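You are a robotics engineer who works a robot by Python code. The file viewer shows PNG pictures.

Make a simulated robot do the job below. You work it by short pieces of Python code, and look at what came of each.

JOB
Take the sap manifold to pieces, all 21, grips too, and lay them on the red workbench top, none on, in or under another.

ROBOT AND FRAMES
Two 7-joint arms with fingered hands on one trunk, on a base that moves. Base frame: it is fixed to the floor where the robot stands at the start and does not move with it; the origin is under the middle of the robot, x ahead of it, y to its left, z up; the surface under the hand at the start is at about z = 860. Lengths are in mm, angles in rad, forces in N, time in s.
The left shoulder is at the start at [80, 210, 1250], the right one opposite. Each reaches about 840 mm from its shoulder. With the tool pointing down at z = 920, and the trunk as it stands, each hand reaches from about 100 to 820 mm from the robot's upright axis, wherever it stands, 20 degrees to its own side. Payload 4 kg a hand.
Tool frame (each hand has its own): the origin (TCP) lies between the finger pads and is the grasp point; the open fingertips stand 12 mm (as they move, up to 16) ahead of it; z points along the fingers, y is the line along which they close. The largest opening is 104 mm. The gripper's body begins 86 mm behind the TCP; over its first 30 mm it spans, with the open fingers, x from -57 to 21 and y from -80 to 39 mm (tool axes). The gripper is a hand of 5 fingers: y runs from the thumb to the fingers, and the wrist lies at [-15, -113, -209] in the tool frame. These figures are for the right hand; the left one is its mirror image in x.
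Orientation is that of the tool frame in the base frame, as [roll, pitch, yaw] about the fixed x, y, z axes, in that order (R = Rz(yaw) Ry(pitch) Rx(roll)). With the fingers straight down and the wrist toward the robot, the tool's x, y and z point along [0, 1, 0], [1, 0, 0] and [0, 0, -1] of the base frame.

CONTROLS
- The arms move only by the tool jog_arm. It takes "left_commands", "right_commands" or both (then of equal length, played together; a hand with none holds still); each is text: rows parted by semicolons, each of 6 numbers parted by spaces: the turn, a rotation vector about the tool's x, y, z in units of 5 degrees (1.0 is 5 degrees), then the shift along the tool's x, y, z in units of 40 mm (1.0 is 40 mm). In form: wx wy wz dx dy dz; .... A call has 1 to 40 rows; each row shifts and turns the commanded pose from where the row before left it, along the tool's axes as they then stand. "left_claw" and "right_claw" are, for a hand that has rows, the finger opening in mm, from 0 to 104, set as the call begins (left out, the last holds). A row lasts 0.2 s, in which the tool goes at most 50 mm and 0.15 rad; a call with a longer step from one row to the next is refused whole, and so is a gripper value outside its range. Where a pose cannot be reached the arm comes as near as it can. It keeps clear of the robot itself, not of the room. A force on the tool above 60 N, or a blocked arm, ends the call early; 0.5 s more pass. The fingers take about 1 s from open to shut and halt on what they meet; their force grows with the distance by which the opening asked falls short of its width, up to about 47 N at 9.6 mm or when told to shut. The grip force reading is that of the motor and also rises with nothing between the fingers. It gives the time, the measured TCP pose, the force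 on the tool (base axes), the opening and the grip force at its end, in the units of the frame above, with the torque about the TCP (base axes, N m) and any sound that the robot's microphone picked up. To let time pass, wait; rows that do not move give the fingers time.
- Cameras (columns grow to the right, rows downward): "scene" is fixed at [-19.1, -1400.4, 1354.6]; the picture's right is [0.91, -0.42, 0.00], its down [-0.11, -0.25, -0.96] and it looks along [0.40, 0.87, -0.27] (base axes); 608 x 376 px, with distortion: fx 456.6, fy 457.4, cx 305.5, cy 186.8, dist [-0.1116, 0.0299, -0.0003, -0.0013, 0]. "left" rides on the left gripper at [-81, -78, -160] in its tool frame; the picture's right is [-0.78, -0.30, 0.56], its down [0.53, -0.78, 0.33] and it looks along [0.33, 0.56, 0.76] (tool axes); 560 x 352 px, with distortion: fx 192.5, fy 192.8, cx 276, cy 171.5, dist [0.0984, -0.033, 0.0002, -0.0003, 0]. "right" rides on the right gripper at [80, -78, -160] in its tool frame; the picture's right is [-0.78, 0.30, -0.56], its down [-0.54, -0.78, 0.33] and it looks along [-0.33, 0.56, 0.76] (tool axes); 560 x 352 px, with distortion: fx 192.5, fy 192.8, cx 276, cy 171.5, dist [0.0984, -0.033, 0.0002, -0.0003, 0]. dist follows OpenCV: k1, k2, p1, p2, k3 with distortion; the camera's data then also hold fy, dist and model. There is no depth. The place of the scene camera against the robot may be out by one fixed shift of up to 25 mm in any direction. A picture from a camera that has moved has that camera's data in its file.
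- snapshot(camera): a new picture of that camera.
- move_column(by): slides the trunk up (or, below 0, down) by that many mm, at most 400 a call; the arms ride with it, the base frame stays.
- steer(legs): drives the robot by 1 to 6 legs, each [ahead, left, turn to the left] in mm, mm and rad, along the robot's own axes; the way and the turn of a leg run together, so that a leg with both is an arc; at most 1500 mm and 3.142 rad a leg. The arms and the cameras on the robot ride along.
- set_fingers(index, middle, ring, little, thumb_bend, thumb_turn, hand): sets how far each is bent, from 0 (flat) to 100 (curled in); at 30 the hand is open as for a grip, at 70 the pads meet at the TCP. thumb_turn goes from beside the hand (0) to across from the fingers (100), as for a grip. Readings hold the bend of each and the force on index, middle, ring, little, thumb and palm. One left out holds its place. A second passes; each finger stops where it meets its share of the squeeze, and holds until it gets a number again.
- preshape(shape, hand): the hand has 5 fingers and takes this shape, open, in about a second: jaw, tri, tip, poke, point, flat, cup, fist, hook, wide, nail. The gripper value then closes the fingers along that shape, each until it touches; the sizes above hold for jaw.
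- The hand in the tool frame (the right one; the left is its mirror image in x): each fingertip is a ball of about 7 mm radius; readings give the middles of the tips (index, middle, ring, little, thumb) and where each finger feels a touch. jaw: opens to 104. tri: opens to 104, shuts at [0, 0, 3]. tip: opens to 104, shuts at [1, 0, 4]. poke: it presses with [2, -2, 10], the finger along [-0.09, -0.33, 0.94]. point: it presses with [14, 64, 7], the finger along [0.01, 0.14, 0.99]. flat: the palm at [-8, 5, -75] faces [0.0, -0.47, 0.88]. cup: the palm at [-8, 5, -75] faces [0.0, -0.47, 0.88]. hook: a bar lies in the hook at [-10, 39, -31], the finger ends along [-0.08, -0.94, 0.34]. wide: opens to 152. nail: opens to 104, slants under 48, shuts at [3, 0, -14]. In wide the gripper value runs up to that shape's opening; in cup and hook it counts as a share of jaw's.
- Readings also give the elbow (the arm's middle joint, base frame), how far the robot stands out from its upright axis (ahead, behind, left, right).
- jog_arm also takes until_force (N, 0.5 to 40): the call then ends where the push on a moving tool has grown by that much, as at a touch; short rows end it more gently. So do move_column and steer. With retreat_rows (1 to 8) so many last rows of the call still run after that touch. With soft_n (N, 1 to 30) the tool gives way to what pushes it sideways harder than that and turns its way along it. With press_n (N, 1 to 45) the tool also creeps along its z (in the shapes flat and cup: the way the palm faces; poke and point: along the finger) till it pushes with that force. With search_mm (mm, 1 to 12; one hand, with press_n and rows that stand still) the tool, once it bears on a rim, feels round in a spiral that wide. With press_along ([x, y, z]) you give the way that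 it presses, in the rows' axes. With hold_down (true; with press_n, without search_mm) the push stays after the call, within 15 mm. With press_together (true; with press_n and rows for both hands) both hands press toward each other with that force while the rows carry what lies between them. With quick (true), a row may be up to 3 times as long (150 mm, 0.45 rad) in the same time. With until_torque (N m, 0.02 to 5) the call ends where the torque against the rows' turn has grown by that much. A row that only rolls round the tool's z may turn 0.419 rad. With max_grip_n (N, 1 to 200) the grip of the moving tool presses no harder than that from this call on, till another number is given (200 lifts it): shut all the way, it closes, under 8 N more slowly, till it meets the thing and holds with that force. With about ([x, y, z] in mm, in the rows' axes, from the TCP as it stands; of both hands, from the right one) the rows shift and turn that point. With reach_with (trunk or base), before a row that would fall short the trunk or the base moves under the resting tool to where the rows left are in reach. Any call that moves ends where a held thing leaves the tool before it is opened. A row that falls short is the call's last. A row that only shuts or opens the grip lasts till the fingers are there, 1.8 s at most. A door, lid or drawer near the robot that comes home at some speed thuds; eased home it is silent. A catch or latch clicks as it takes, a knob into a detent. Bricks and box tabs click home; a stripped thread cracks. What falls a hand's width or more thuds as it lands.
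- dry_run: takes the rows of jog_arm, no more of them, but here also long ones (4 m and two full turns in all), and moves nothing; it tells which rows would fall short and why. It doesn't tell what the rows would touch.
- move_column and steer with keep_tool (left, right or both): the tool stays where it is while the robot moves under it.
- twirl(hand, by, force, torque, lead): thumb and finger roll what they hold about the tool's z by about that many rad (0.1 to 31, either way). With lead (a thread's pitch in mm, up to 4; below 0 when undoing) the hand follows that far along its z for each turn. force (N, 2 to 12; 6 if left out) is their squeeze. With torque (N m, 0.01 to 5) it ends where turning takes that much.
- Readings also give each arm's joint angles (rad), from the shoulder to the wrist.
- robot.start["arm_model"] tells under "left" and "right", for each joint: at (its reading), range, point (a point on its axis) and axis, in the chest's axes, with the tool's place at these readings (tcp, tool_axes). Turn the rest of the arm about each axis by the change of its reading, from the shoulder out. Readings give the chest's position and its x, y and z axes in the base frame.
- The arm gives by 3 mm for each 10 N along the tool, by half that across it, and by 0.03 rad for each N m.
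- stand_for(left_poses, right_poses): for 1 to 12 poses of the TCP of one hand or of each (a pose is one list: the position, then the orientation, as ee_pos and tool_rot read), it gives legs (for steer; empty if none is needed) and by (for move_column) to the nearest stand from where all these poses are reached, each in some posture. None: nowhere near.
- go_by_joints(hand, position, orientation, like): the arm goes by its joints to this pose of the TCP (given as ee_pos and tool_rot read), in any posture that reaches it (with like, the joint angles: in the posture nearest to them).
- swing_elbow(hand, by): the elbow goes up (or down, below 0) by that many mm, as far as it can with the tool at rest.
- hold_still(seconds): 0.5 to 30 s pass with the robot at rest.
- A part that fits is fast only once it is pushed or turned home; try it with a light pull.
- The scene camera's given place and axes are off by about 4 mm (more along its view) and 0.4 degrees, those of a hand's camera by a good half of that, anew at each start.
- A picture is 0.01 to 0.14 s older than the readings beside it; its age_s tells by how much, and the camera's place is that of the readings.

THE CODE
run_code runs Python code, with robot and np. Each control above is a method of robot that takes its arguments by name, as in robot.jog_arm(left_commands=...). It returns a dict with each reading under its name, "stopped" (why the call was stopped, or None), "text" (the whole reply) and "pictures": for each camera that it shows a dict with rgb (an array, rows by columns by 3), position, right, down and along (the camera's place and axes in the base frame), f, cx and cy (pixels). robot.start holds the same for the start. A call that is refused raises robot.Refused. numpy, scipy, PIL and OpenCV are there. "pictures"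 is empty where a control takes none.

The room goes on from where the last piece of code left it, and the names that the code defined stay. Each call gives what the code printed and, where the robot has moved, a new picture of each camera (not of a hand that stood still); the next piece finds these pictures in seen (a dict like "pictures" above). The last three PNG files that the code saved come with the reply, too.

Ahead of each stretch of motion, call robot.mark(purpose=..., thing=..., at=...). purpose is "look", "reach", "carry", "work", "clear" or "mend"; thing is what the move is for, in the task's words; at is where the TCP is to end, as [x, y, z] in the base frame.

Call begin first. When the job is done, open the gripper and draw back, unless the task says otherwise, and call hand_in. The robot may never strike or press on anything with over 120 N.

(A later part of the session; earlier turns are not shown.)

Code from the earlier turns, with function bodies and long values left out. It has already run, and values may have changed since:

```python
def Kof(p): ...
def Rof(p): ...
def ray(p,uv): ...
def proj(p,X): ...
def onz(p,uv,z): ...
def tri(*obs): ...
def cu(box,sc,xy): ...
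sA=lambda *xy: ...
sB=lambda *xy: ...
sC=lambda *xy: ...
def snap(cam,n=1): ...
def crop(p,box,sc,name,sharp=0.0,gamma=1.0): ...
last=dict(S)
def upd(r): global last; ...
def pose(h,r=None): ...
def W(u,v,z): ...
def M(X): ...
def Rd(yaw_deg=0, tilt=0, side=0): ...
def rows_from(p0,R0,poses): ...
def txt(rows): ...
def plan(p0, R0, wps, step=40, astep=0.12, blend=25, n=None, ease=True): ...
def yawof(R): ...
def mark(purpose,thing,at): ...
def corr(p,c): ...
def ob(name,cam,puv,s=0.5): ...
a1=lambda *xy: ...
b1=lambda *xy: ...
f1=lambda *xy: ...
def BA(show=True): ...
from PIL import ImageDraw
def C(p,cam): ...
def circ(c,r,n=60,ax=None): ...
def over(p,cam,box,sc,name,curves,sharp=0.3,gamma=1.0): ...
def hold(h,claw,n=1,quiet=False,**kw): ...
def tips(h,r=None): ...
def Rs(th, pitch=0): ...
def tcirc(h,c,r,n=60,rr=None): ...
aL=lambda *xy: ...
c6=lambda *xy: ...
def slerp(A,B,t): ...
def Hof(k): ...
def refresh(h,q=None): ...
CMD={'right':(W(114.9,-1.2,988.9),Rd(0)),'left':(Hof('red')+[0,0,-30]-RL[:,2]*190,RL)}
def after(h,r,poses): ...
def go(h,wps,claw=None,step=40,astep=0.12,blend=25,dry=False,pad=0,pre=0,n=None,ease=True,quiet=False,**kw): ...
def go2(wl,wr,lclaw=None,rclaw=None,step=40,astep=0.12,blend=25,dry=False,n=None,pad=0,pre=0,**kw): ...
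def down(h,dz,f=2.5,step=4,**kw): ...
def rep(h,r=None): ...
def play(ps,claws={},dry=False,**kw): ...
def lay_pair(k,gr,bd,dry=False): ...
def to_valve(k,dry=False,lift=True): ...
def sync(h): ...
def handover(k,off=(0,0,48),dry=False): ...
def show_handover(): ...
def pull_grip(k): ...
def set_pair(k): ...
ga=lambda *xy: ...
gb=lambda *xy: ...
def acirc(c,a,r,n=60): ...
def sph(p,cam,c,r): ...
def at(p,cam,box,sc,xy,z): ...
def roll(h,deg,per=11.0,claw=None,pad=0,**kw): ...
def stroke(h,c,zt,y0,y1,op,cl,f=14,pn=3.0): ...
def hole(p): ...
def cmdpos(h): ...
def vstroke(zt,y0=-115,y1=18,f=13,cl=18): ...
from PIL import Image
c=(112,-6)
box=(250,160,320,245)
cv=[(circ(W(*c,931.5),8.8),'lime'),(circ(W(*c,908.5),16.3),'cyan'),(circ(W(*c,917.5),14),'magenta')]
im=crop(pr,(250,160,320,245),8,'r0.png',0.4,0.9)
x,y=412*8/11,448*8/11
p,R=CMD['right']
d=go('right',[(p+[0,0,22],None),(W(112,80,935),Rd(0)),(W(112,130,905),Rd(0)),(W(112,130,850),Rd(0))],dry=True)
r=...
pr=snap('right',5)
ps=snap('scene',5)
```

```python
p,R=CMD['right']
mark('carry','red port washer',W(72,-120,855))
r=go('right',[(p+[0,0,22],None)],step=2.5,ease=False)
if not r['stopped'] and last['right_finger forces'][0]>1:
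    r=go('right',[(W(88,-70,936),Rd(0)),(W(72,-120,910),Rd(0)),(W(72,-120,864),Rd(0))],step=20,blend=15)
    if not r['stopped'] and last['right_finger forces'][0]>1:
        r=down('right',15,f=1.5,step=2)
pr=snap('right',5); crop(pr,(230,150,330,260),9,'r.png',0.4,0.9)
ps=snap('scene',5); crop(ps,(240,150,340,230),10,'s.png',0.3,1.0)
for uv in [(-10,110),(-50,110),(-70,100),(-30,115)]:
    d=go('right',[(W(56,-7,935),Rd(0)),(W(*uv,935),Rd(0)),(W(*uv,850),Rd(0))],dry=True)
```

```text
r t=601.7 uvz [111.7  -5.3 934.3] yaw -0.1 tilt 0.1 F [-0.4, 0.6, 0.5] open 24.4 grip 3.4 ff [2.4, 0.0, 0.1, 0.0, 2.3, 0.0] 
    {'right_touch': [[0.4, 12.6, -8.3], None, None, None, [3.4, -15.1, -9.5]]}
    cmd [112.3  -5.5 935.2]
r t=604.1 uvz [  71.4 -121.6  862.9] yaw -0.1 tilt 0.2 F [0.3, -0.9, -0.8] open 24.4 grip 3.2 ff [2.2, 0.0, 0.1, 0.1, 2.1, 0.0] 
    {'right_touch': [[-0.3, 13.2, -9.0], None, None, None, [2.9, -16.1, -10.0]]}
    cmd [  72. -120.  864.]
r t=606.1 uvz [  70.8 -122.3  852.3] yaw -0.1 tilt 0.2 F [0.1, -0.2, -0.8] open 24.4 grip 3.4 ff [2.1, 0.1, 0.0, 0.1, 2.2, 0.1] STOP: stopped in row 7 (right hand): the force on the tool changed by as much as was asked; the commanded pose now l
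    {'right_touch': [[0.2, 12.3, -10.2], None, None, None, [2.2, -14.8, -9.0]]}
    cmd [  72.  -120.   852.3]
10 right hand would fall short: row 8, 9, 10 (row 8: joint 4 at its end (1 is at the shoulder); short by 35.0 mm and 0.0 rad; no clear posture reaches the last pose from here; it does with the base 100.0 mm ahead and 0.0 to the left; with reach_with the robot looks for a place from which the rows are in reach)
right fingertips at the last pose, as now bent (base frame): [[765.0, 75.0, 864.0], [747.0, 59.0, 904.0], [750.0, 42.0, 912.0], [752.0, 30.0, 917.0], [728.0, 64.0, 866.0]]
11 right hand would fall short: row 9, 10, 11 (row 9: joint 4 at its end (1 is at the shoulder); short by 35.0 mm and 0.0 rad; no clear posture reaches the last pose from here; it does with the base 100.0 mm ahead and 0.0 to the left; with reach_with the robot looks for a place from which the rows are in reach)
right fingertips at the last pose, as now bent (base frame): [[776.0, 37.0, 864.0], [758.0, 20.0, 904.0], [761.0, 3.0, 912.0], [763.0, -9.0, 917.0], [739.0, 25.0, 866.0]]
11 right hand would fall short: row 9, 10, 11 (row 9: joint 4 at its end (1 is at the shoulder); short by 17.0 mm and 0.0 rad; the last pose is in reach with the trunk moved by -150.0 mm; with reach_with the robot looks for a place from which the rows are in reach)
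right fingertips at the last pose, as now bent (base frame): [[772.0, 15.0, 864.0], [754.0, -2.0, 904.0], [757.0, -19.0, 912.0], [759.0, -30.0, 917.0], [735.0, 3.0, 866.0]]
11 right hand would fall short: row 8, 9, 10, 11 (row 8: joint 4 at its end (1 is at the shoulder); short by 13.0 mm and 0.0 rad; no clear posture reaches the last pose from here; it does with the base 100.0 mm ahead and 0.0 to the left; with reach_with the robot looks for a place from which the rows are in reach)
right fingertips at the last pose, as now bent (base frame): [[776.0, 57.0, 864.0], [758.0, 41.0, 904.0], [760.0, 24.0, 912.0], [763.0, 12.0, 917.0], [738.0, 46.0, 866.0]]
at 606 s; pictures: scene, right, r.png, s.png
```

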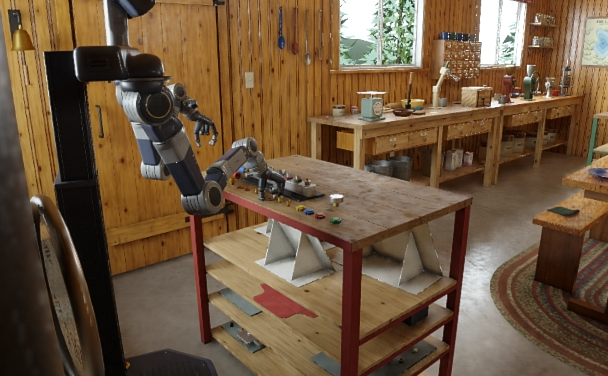

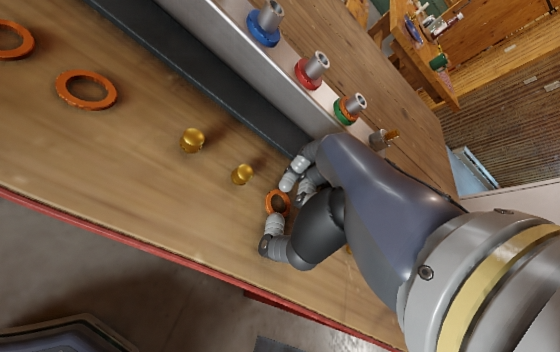

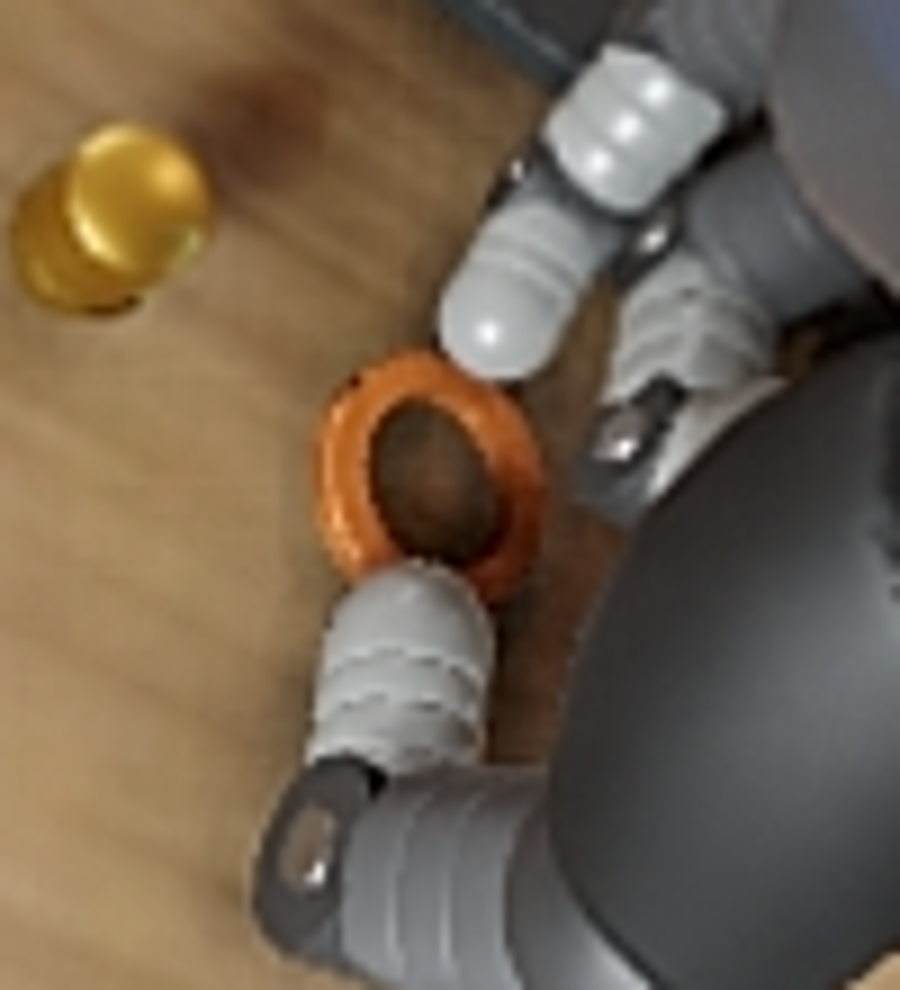

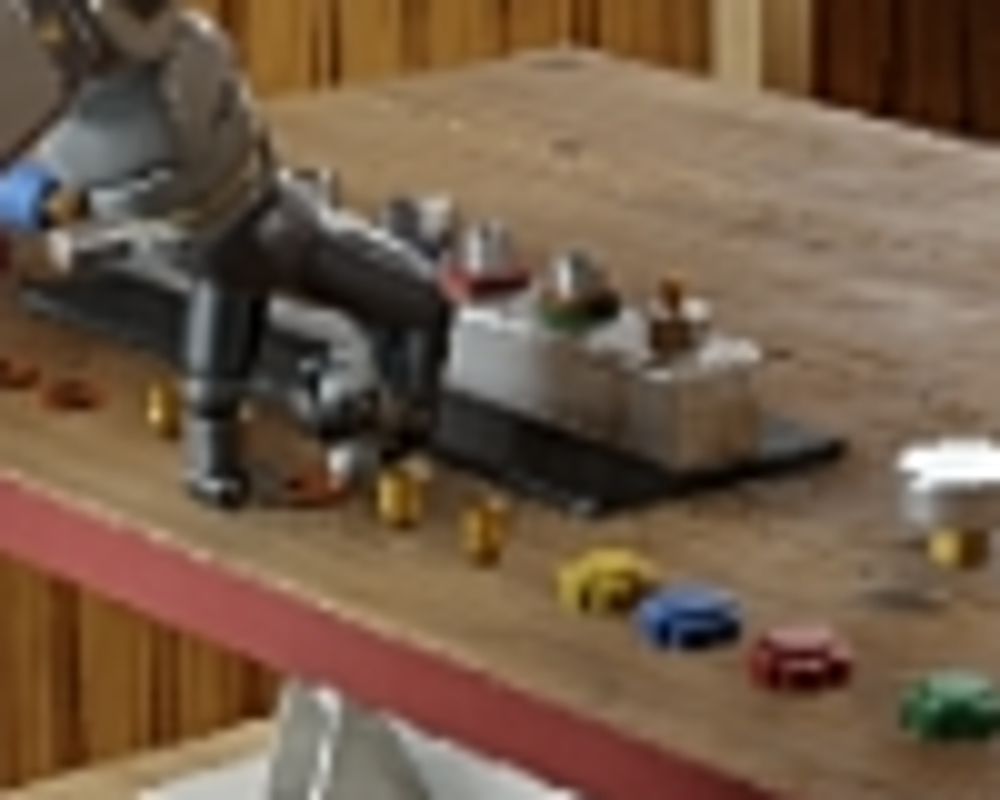

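```python
mark('clear','red port washer',W(72,-120,900))
r=hold('right',41,n=2)
mark('reach','green port washer',W(56.2,-6.8,908))
r=go('right',[(W(72,-120,915),Rd(0)),(W(64,-75,950),Rd(0)),(W(56.2,-6.8,950),Rd(0)),(W(56.2,-6.8,914),Rd(0))],step=28,blend=15)
pr=snap('right',5)
c=(56.2,-7.4); box=(250,160,320,245)
cv=[(circ(W(*c,931.5),8.8),'lime'),(circ(W(*c,908.5),16.3),'cyan'),(circ(W(*c,917.5),14),'magenta')]
over(pr,'right',box,11,'r.png',cv,sharp=0.4)
d=go('right',[(W(56,-7,940),Rd(0)),(W(-205,-15,935),Rd(0)),(W(-205,-15,850),Rd(0))],dry=True)
```

```text
r t=607.6 uvz [  70.8 -122.2  852.4] yaw -0.1 tilt 0.1 F [-0.14, 0.02, 0.0] open 41.2 grip 0.0 ff [0.0, 0.1, 0.1, 0.0, 0.1, 0.0] 
r t=609.8 uvz [ 54.6  -6.2 913.7] yaw -0.1 tilt 0.2 F [-0.3, -0.2, 0.7] open 41.2 grip 0.1 ff [0.0, 0.0, 0.0, 0.0, 0.1, 0.1] 
    cmd [ 56.2  -6.8 914. ]
10 every row is in reach
right fingertips at the last pose, as now bent (base frame): [[708.0, -146.0, 864.0], [680.0, -163.0, 897.0], [682.0, -180.0, 905.0], [684.0, -191.0, 912.0], [654.0, -161.0, 865.0]]
at 610 s; pictures: scene, right, r.png
```

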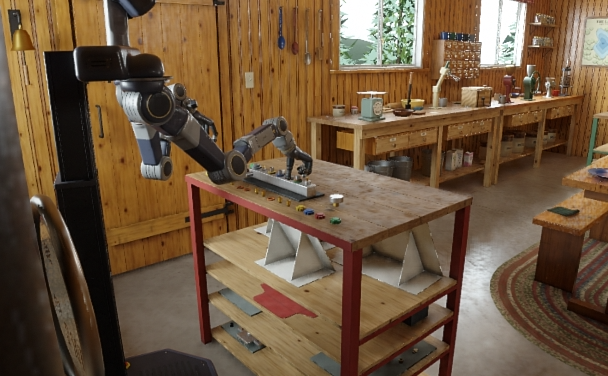

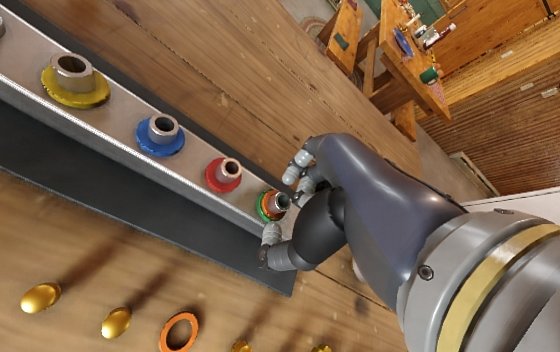

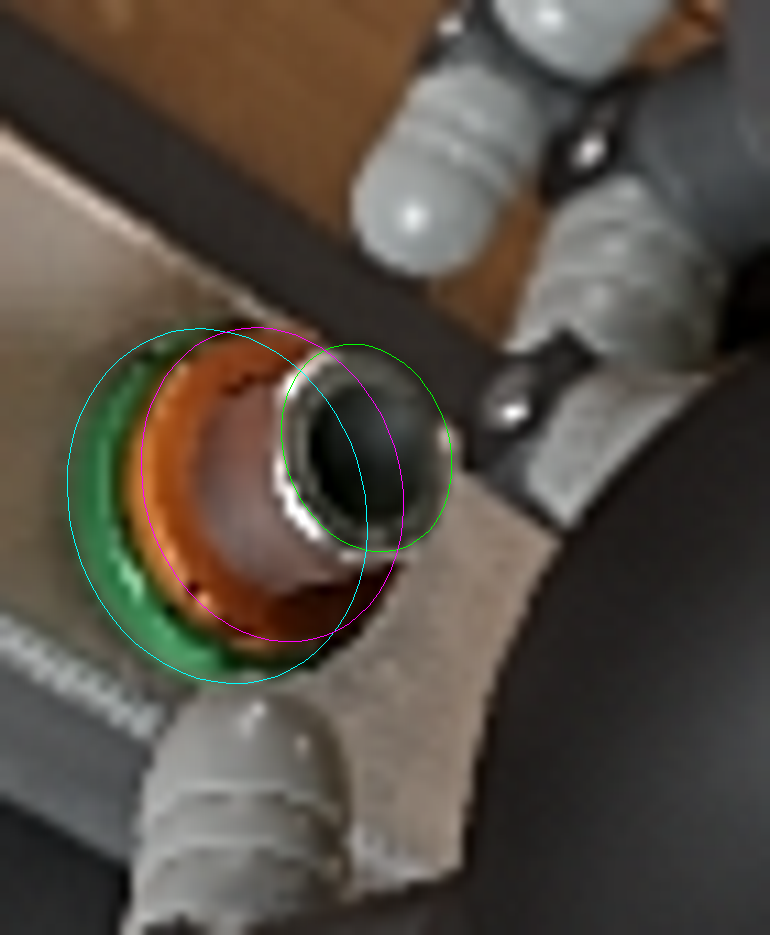

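```python
r=go('right',[(W(57,-6.8,904),Rd(0))],step=2,ease=False,until_force=1.5)
if r['stopped'] and 'changed by' in r['stopped']:
    r=hold('right',21,n=4,max_grip_n=5)
    mark('carry','green port washer',W(-205,-15,855))
    p,R=CMD['right']
    r=go('right',[(p+[0,0,5],None)],step=0.7,ease=False)
pr=snap('right',5); crop(pr,(250,160,320,245),11,'r.png',0.4,0.9)
```

```text
r t=611.6 uvz [ 56.3  -8.  909.5] yaw -0.1 tilt 0.1 F [0.4, -0.8, 1.7] open 41.2 grip 0.0 ff [0.0, 0.9, 0.0, 0.0, 0.0, 0.0] STOP: stopped in row 6 (right hand): the force on the tool changed by as much as was asked; the commanded pose now l
    {'right_touch': [None, [-7.5, 2.7, -24.4], None, None, None]}
    cmd [ 56.6  -6.8 909.5]
r t=613.6 uvz [ 55.8  -8.  909.9] yaw -0.1 tilt 0.1 F [-0.22, -0.32, 1.33] open 23.6 grip 4.8 ff [4.6, 0.1, 0.1, 0.0, 5.0, 0.0] 
    {'right_touch': [[-0.2, 14.6, -9.9], None, None, None, [1.4, -14.4, -10.1]]}
r t=615.4 uvz [ 57.2  -7.3 912.8] yaw -0.1 tilt 0.1 F [0.0, 0.3, -0.9] open 23.0 grip 4.7 ff [3.9, 0.0, 0.0, 0.0, 3.6, 0.0] 
    {'right_touch': [[-0.3, 14.2, -9.0], None, None, None, [0.3, -13.8, -9.9]]}
    cmd [ 56.6  -6.8 914.5]
at 615 s; pictures: scene, right, r.png
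```

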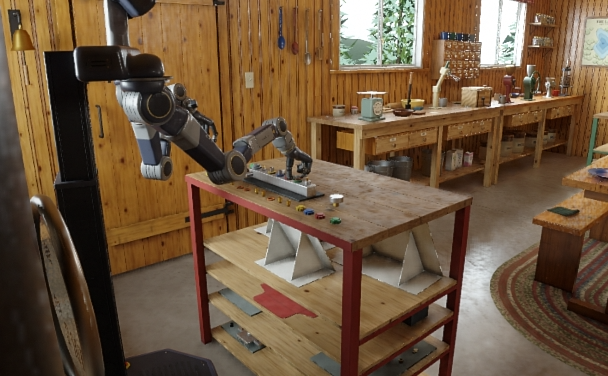

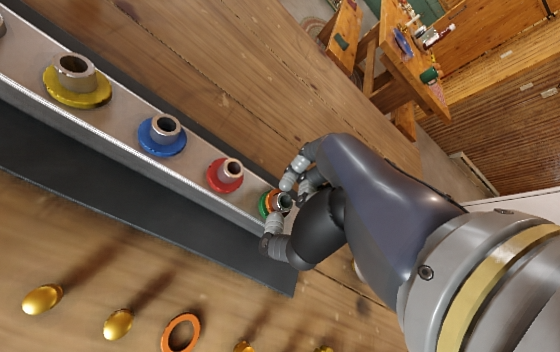

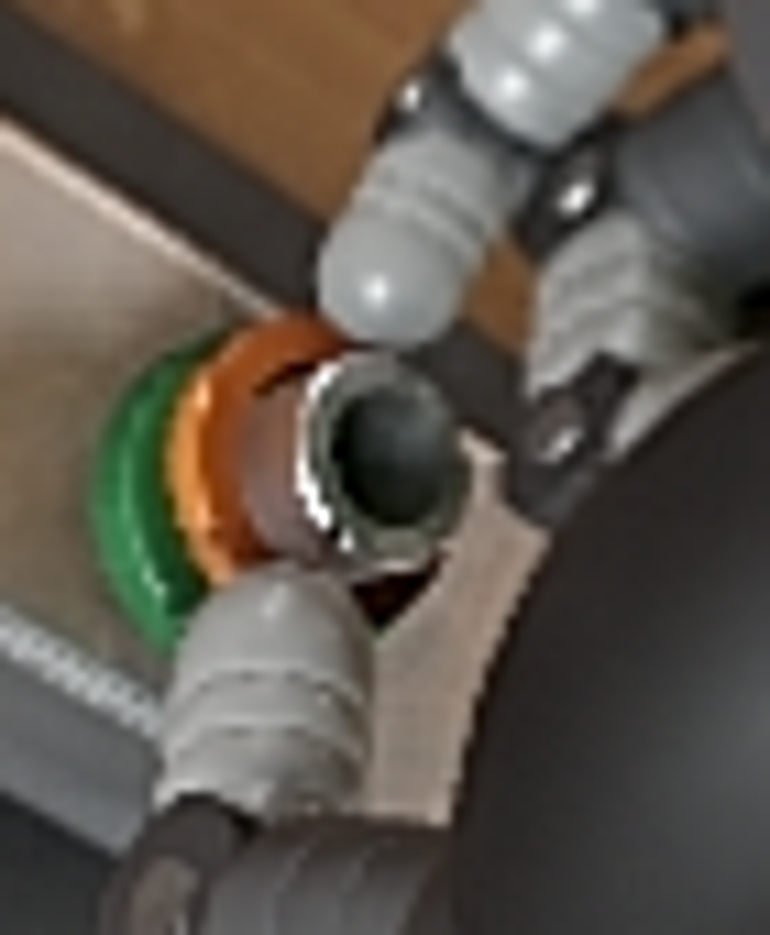

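```python
p,R=CMD['right']
r=go('right',[(p+[0,0,22],None)],step=2.5,ease=False)
if not r['stopped'] and last['right_finger forces'][0]>1:
    r=go('right',[(W(40,-9,952),Rd(0)),(W(-150,-15,945),Rd(0)),(W(-205,-15,912),Rd(0)),(W(-205,-15,863),Rd(0))],step=25,blend=15)
    if not r['stopped'] and last['right_finger forces'][0]>1:
        r=down('right',15,f=1.5,step=2)
pr=snap('right',5); crop(pr,(230,150,330,260),9,'r.png',0.4,0.9)
ps=snap('scene',5); crop(ps,(280,150,380,230),10,'s.png',0.3,1.0)
```

```text
r t=617.4 uvz [ 56.3  -7.  934.6] yaw -0.1 tilt 0.1 F [1.0, -0.9, 0.8] open 23.0 grip 4.6 ff [3.8, 0.0, 0.1, 0.0, 3.6, 0.1] 
    {'right_touch': [[-0.5, 14.5, -8.2], None, None, None, [0.2, -14.5, -9.4]]}
    cmd [ 56.6  -6.8 936.5]
r t=620.8 uvz [-206.   -17.8  859.4] yaw -0.1 tilt 0.1 F [0.2, 0.5, 0.4] open 22.8 grip 3.2 ff [3.1, 0.0, 0.0, 0.1, 2.8, 0.0] 
    {'right_touch': [[1.1, 13.0, -9.2], None, None, None, [0.4, -14.3, -9.1]]}
    cmd [-205.  -15.  863.]
r t=622.6 uvz [-206.6  -15.8  853.4] yaw -0.1 tilt 0.1 F [0.8, 0.2, 0.4] open 23.1 grip 3.2 ff [3.3, 0.1, 0.1, 0.1, 3.0, 0.0] STOP: stopped in row 6 (right hand): the force on the tool changed by as much as was asked; the commanded pose now l
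    {'right_touch': [[0.6, 14.2, -9.5], None, None, None, [1.4, -14.1, -9.6]]}
    cmd [-205.   -15.   853.4]
at 623 s; pictures: scene, right, r.png, s.png
```

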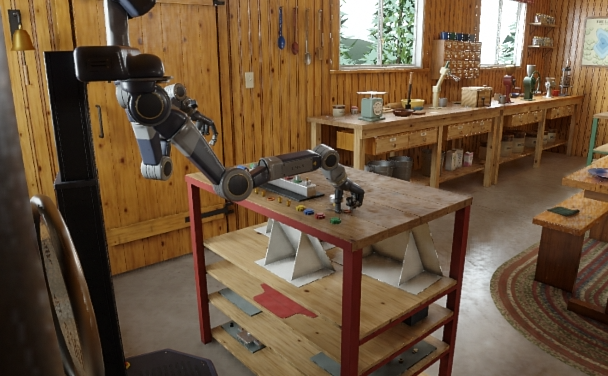

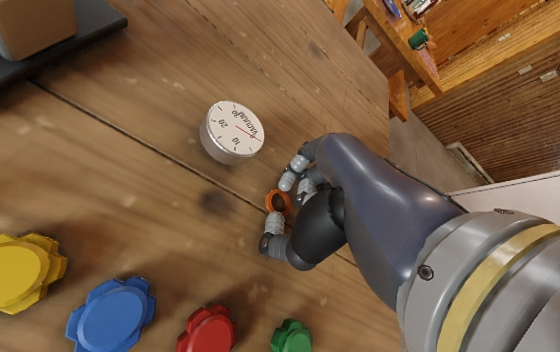

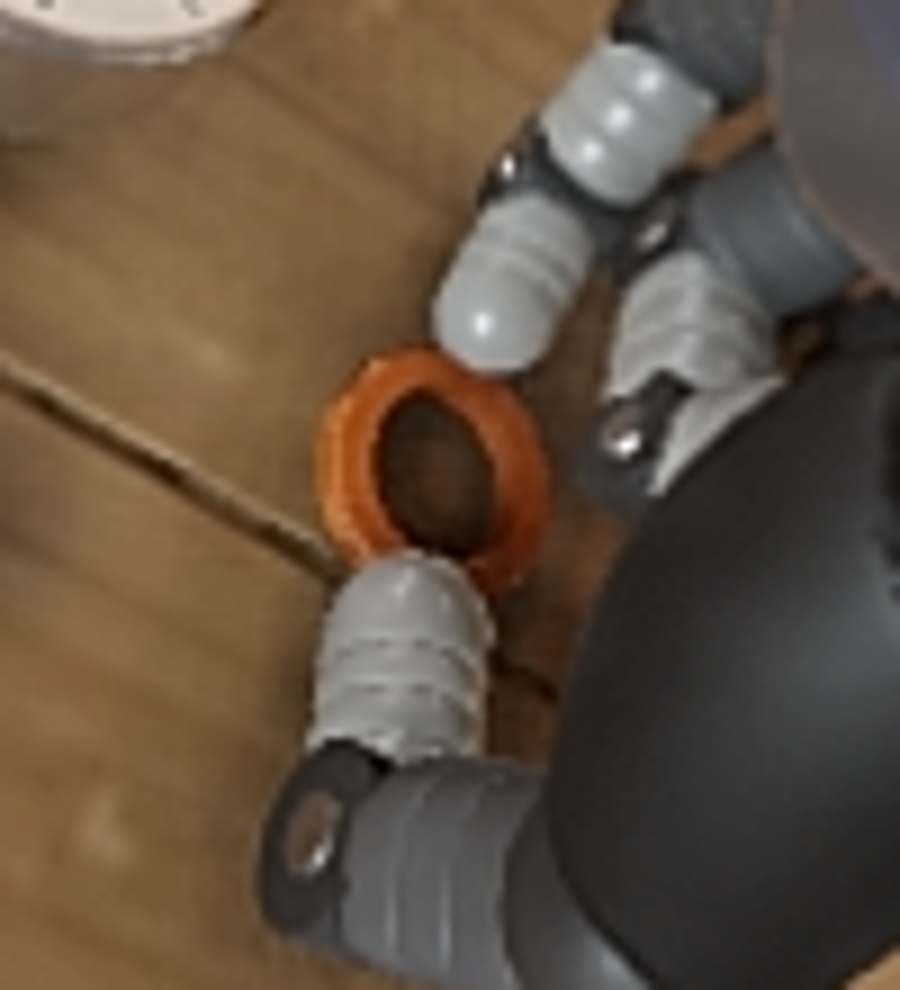

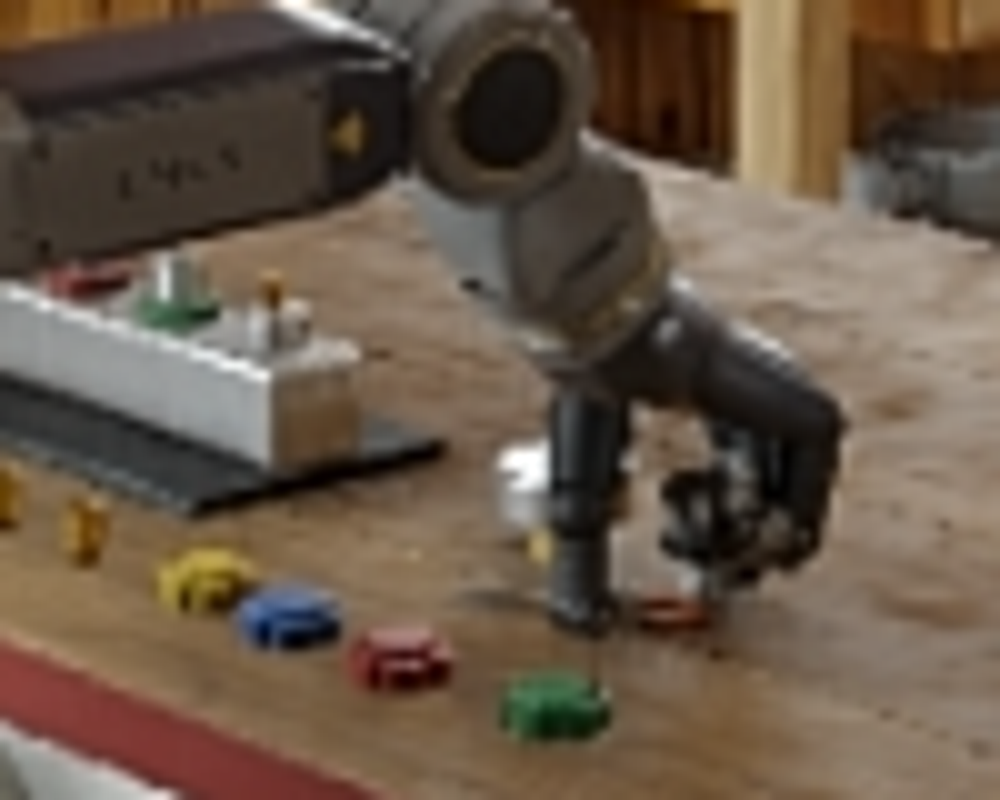

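```python
mark('clear','green port washer',W(-190,-150,1020))
r=hold('right',41,n=2)
r=go('right',[(W(-205,-15,935),Rd(0)),(W(-190,-150,1020),Rd(0))],step=30)
pr=snap('right',6); pl=snap('left',6); ps=snap('scene',6)
crop(pr,(0,20,360,300),4,'r.png',0.3,0.9)
crop(pl,(220,0,560,250),4,'l.png',0.4,0.9)
crop(ps,(185,145,375,240),8,'s.png',0.4,1.0)
```

```text
r t=624.3 uvz [-206.6  -15.7  853.6] yaw -0.1 tilt 0.1 F [-0.06, -0.02, 0.4] open 43.0 grip 0.1 ff [0.7, 0.1, 0.1, 0.0, 0.1, 0.1] 
    {'right_touch': [[5.4, 25.7, -6.8], None, None, None, None]}
r t=626.7 uvz [-190.9 -151.5 1020.3] yaw -0.1 tilt 0.1 F [0.0, 0.2, 0.0] open 41.2 grip 0.1 ff [0.0, 0.0, 0.1, 0.0, 0.0, 0.0] 
    cmd [-190. -150. 1020.]
at 627 s; pictures: scene, right, r.png, l.png, s.png
```

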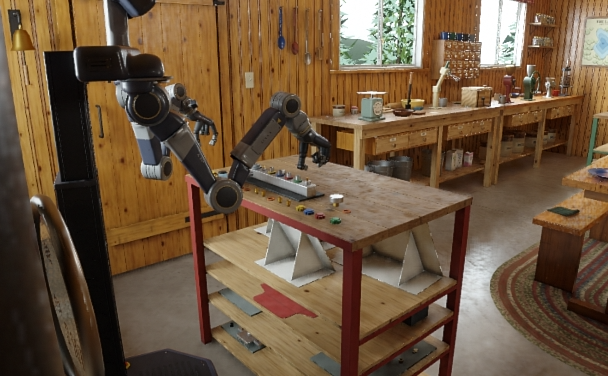

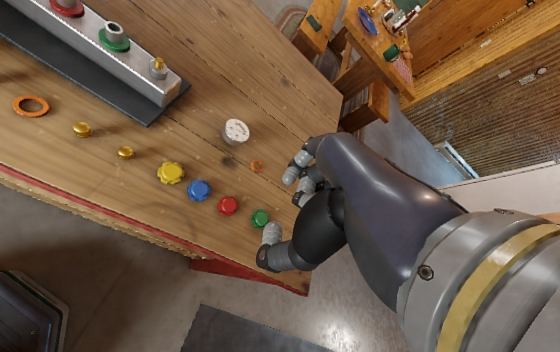

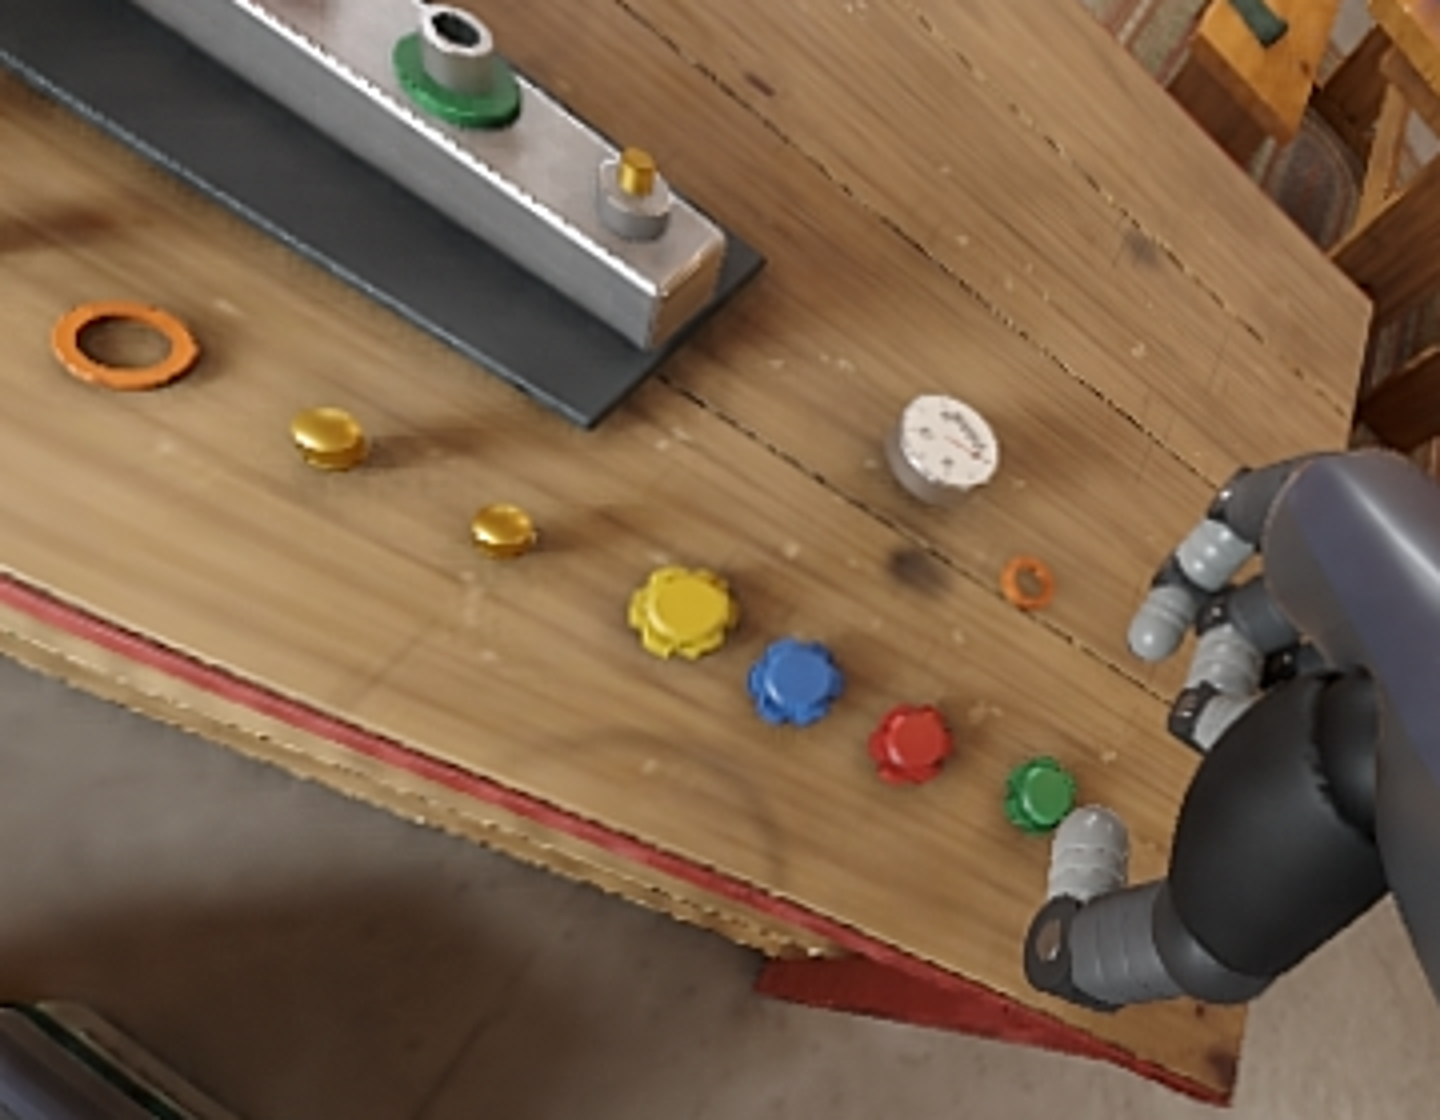

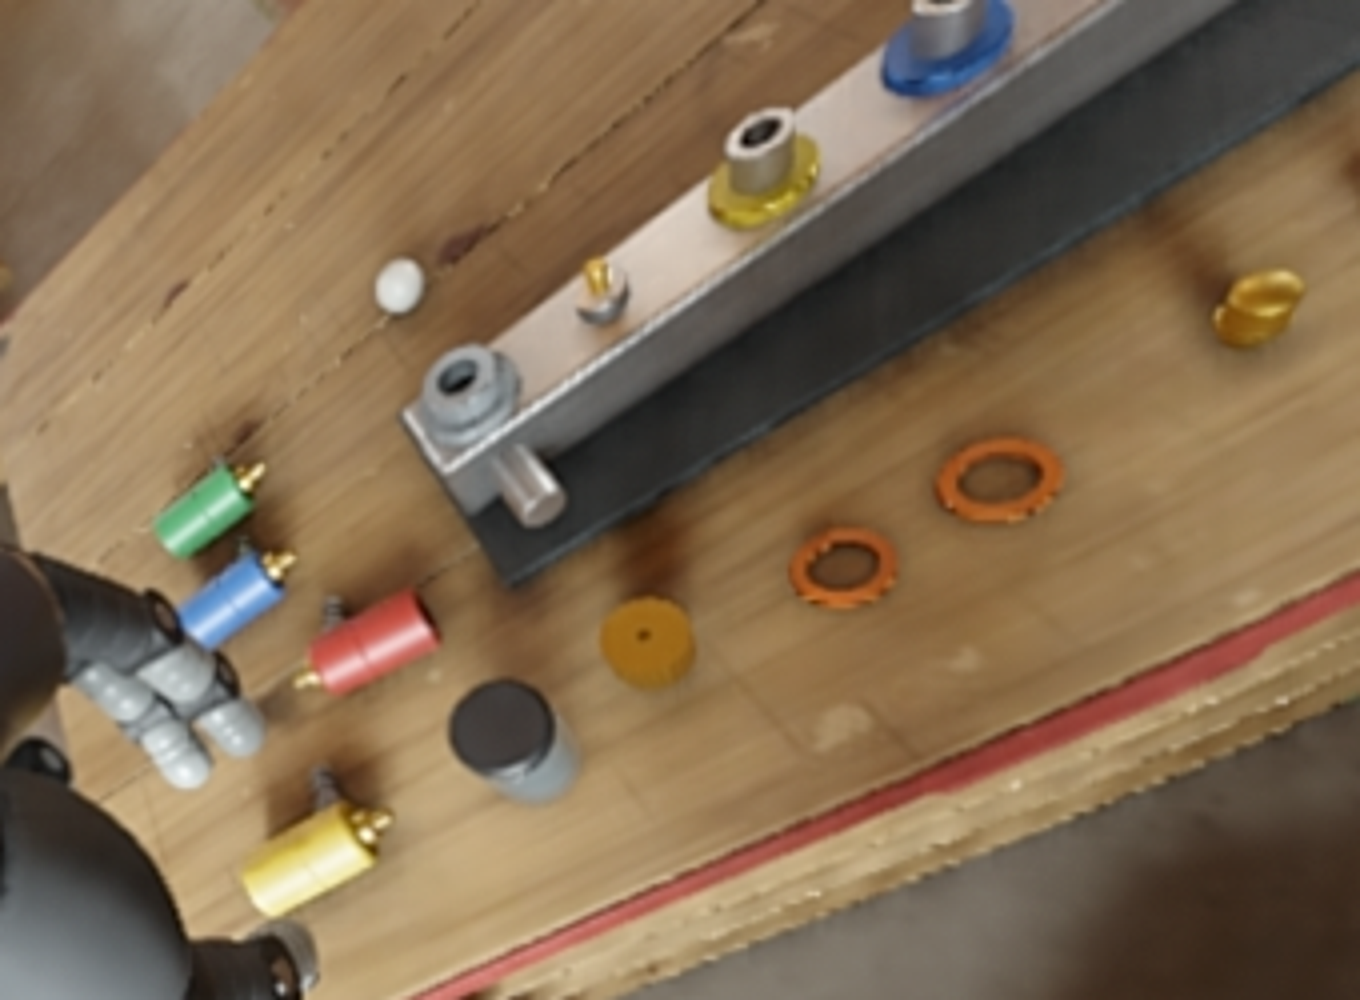

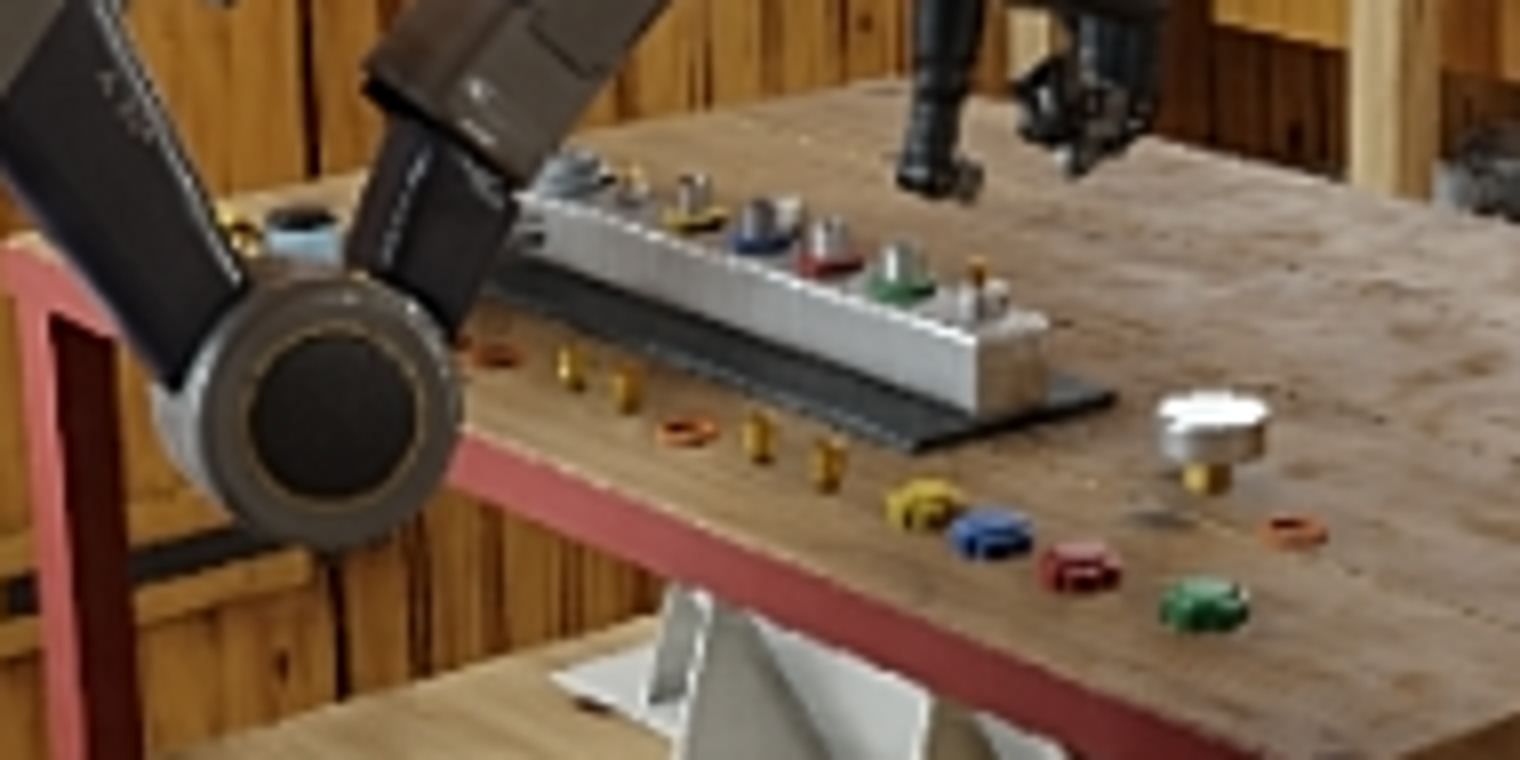

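```python
pl=snap('left',16)
crop(pl,(312,72,372,142),14,'l1.png',0.8,0.9)
crop(pl,(322,160,402,210),14,'l2.png',0.8,0.8)
crop(pl,(250,105,340,235),8,'l3.png',0.8,0.9)
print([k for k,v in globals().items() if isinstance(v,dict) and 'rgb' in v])
```

```text
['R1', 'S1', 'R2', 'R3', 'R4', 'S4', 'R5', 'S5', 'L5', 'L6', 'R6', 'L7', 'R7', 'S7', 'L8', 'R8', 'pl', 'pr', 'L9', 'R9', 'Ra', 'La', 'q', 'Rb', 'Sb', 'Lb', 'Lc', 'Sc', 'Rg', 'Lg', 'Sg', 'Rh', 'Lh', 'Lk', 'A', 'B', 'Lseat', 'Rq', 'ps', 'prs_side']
at 627 s; pictures: l1.png, l2.png, l3.png
```

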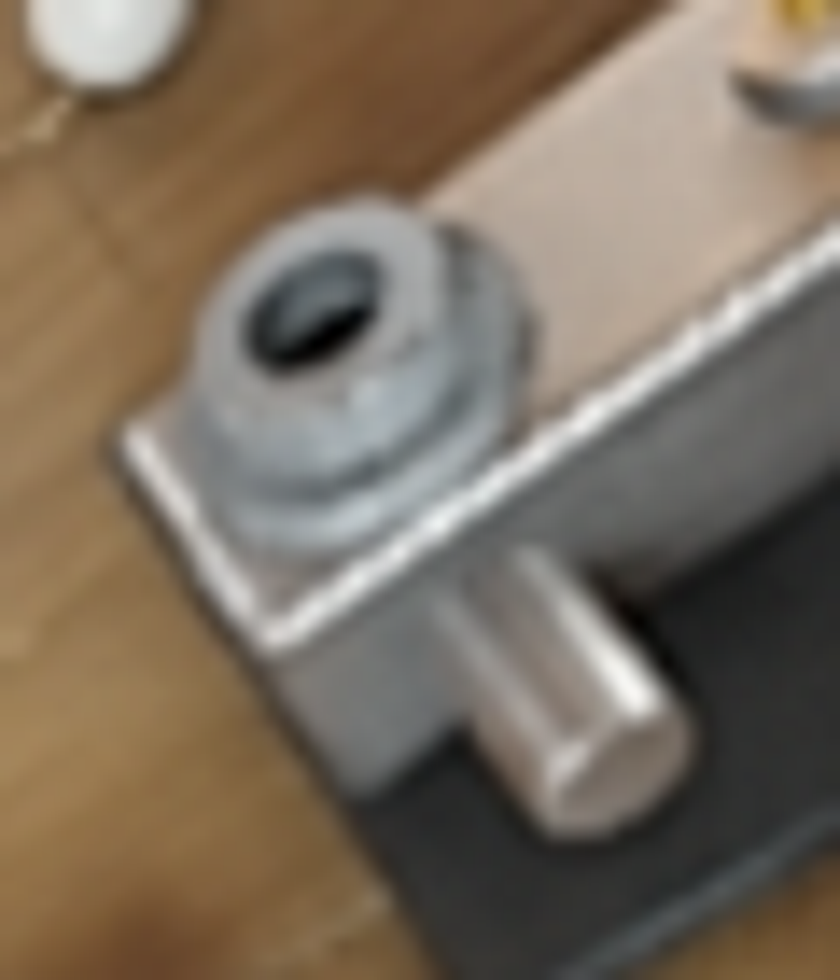

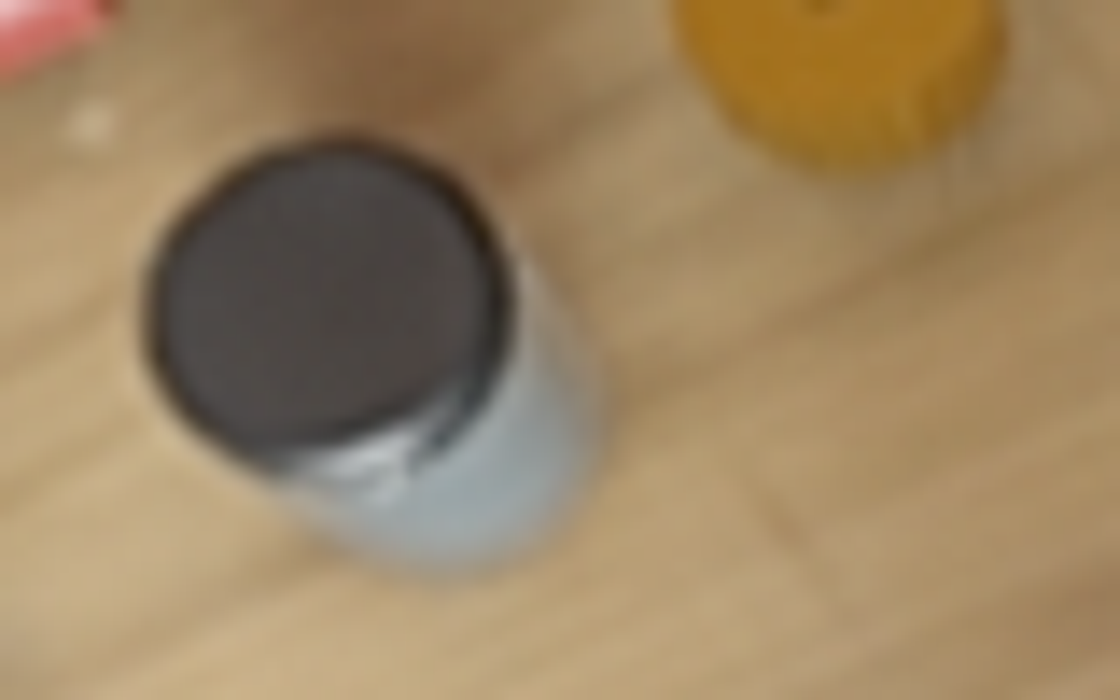

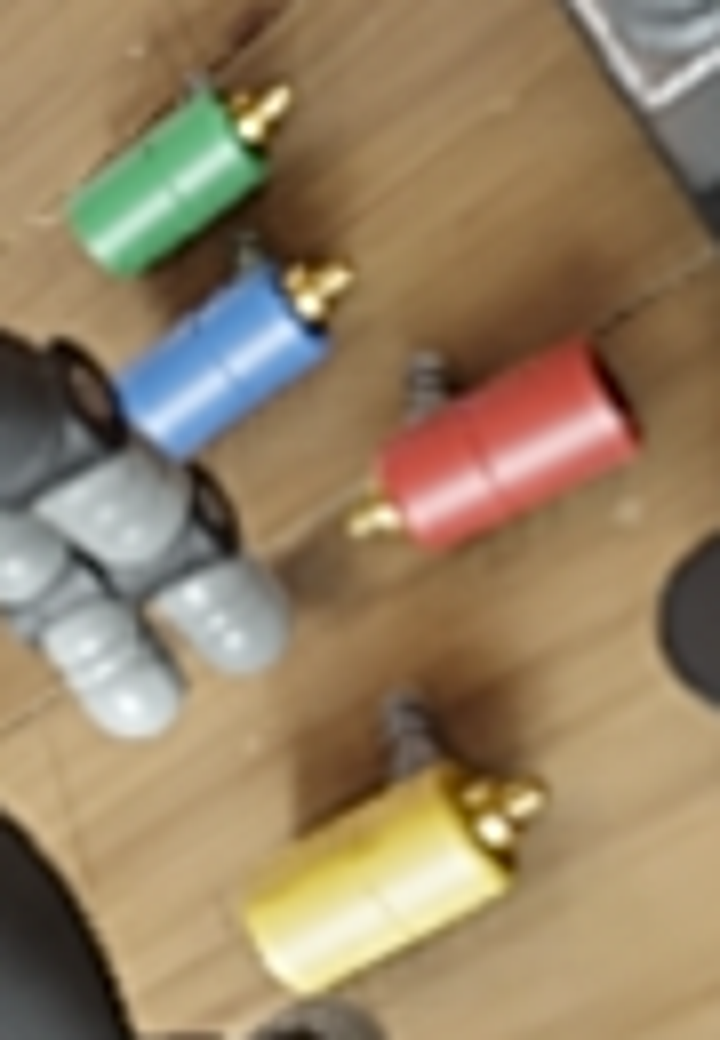

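```python
def seatcrop(p,cam,half=42,sc=10):
    q=C(p,cam); uv=proj(q,np.array([W(338,-1,918)]))[0]
    x,y=int(uv[0]),int(uv[1]); box=(max(x-half,0),max(y-half,0),min(x+half,560),min(y+half,352))
    return crop(p,box,sc,'tmp.png',0.6,0.9)
ims=[]
for nm,cam in [('Lseat','left'),('Lk','left'),('Lh','left'),('Lg','left'),('Lc','left'),('Lb','left')]:
    try:
        im=seatcrop(globals()[nm],cam,half=38,sc=6); ims.append(im); print(nm,im.size)
    except Exception as e: print(nm,e)
Wd=Image.new('RGB',(456*3,456*2))
for i,im in enumerate(ims): Wd.paste(im,((i%3)*456,(i//3)*456))
Wd.save('seat.png')
```

```text
Lseat (456, 456)
Lk (456, 456)
Lh (456, 456)
Lg (456, 456)
Lc (456, 456)
Lb Coordinate 'lower' is less than 'upper'
at 627 s; pictures: tmp.png, seat.png
```

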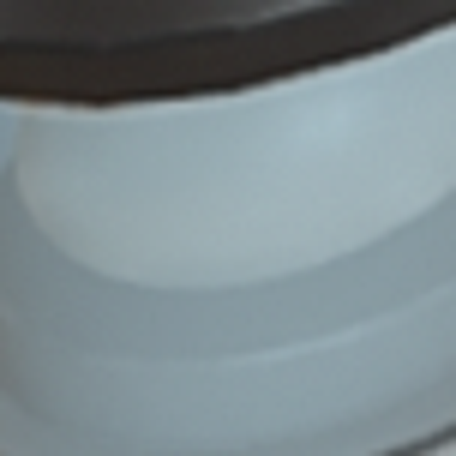

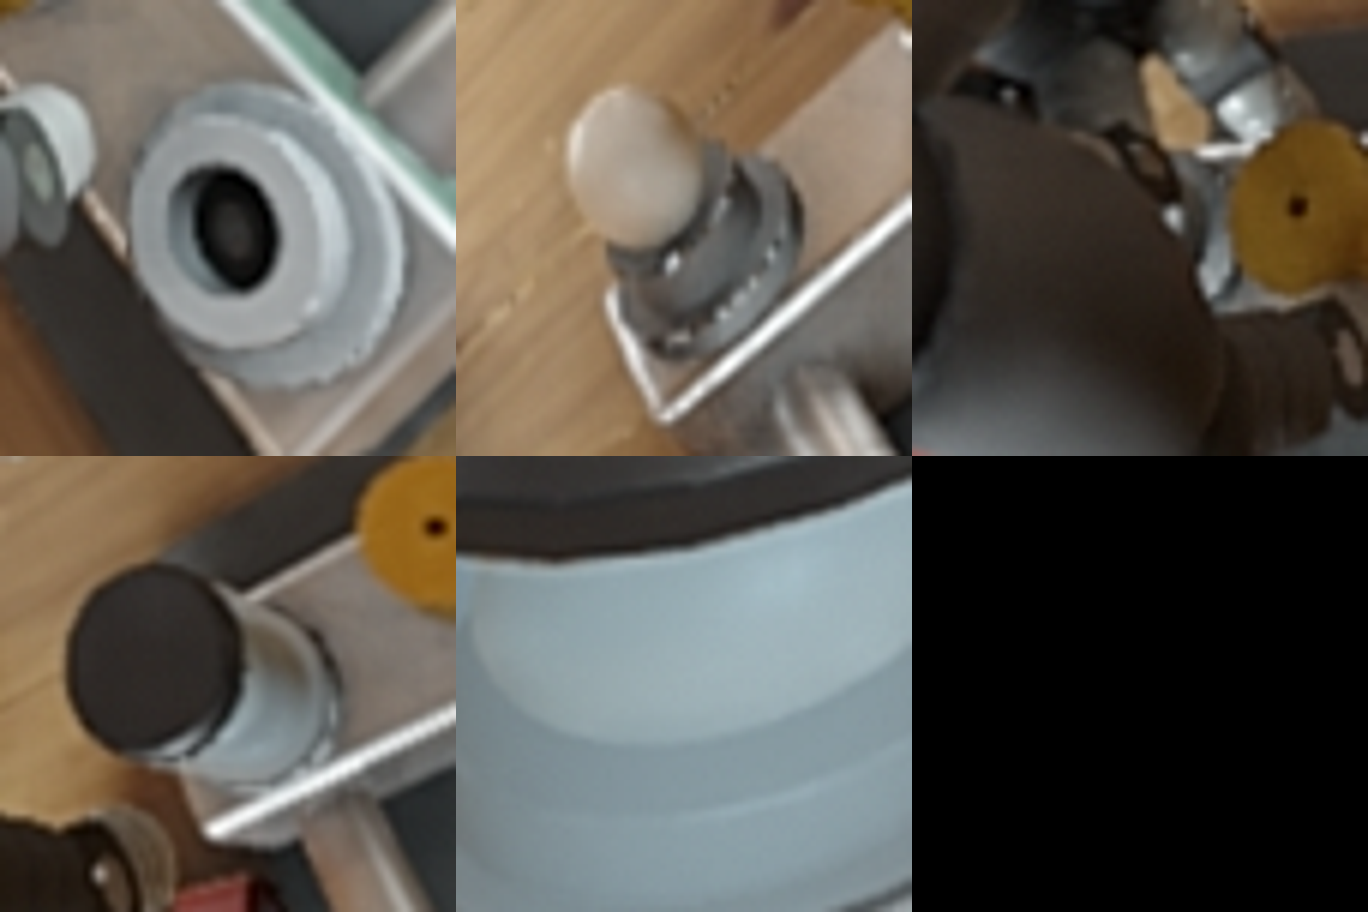

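```python
wl=[(W(440,-235,1050),Rd(0))]; wr=[(W(-180,-225,1050),Rd(0))]
d=go2(wl,wr,dry=True,step=20)
if 'every row is in reach' in d['text']:
    mark('clear','sap manifold pieces',W(-180,-225,1050))
    r=go2(wl,wr,lclaw=100,rclaw=100,step=20)
pr=snap('right',6); pl=snap('left',6); ps=snap('scene',6)
crop(pr,(0,0,340,260),4,'r.png',0.3,0.9)
crop(pl,(220,0,560,250),4,'l.png',0.4,0.9)
crop(ps,(185,145,375,240),8,'s.png',0.4,1.0)
print(M(onz(C(pl,'left'),np.array([[0,0]]),870)) if False else '')
```

```text
6 every row is in reach
left fingertips at the last pose, as now bent (base frame): [[325.0, 405.0, 1046.0], [320.0, 422.0, 1047.0], [282.0, 427.0, 1105.0], [277.0, 437.0, 1112.0], [267.0, 398.0, 1047.0]]
right fingertips at the last pose, as now bent (base frame): [[499.0, -179.0, 1064.0], [472.0, -197.0, 1097.0], [473.0, -213.0, 1106.0], [475.0, -224.0, 1112.0], [445.0, -194.0, 1065.0]]
l t=628.4 uvz [ 439.4 -234.4 1049.3] yaw 0.2 tilt 0.3 F [0.1, 0.1, 0.1] open 95.8 grip 0.1 ff [0.1, 0.0, 0.0, 0.0, 0.0, 0.0] 
    cmd [ 440. -235. 1050.]
r t=628.4 uvz [-180.2 -225.8 1050.5] yaw -0.1 tilt 0.1 F [0.3, 0.3, 0.3] open 95.8 grip 0.0 ff [0.0, 0.0, 0.1, 0.1, 0.1, 0.0] 
    cmd [-180. -225. 1050.]
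at 628 s; pictures: scene, right, left, r.png, l.png, s.png
```

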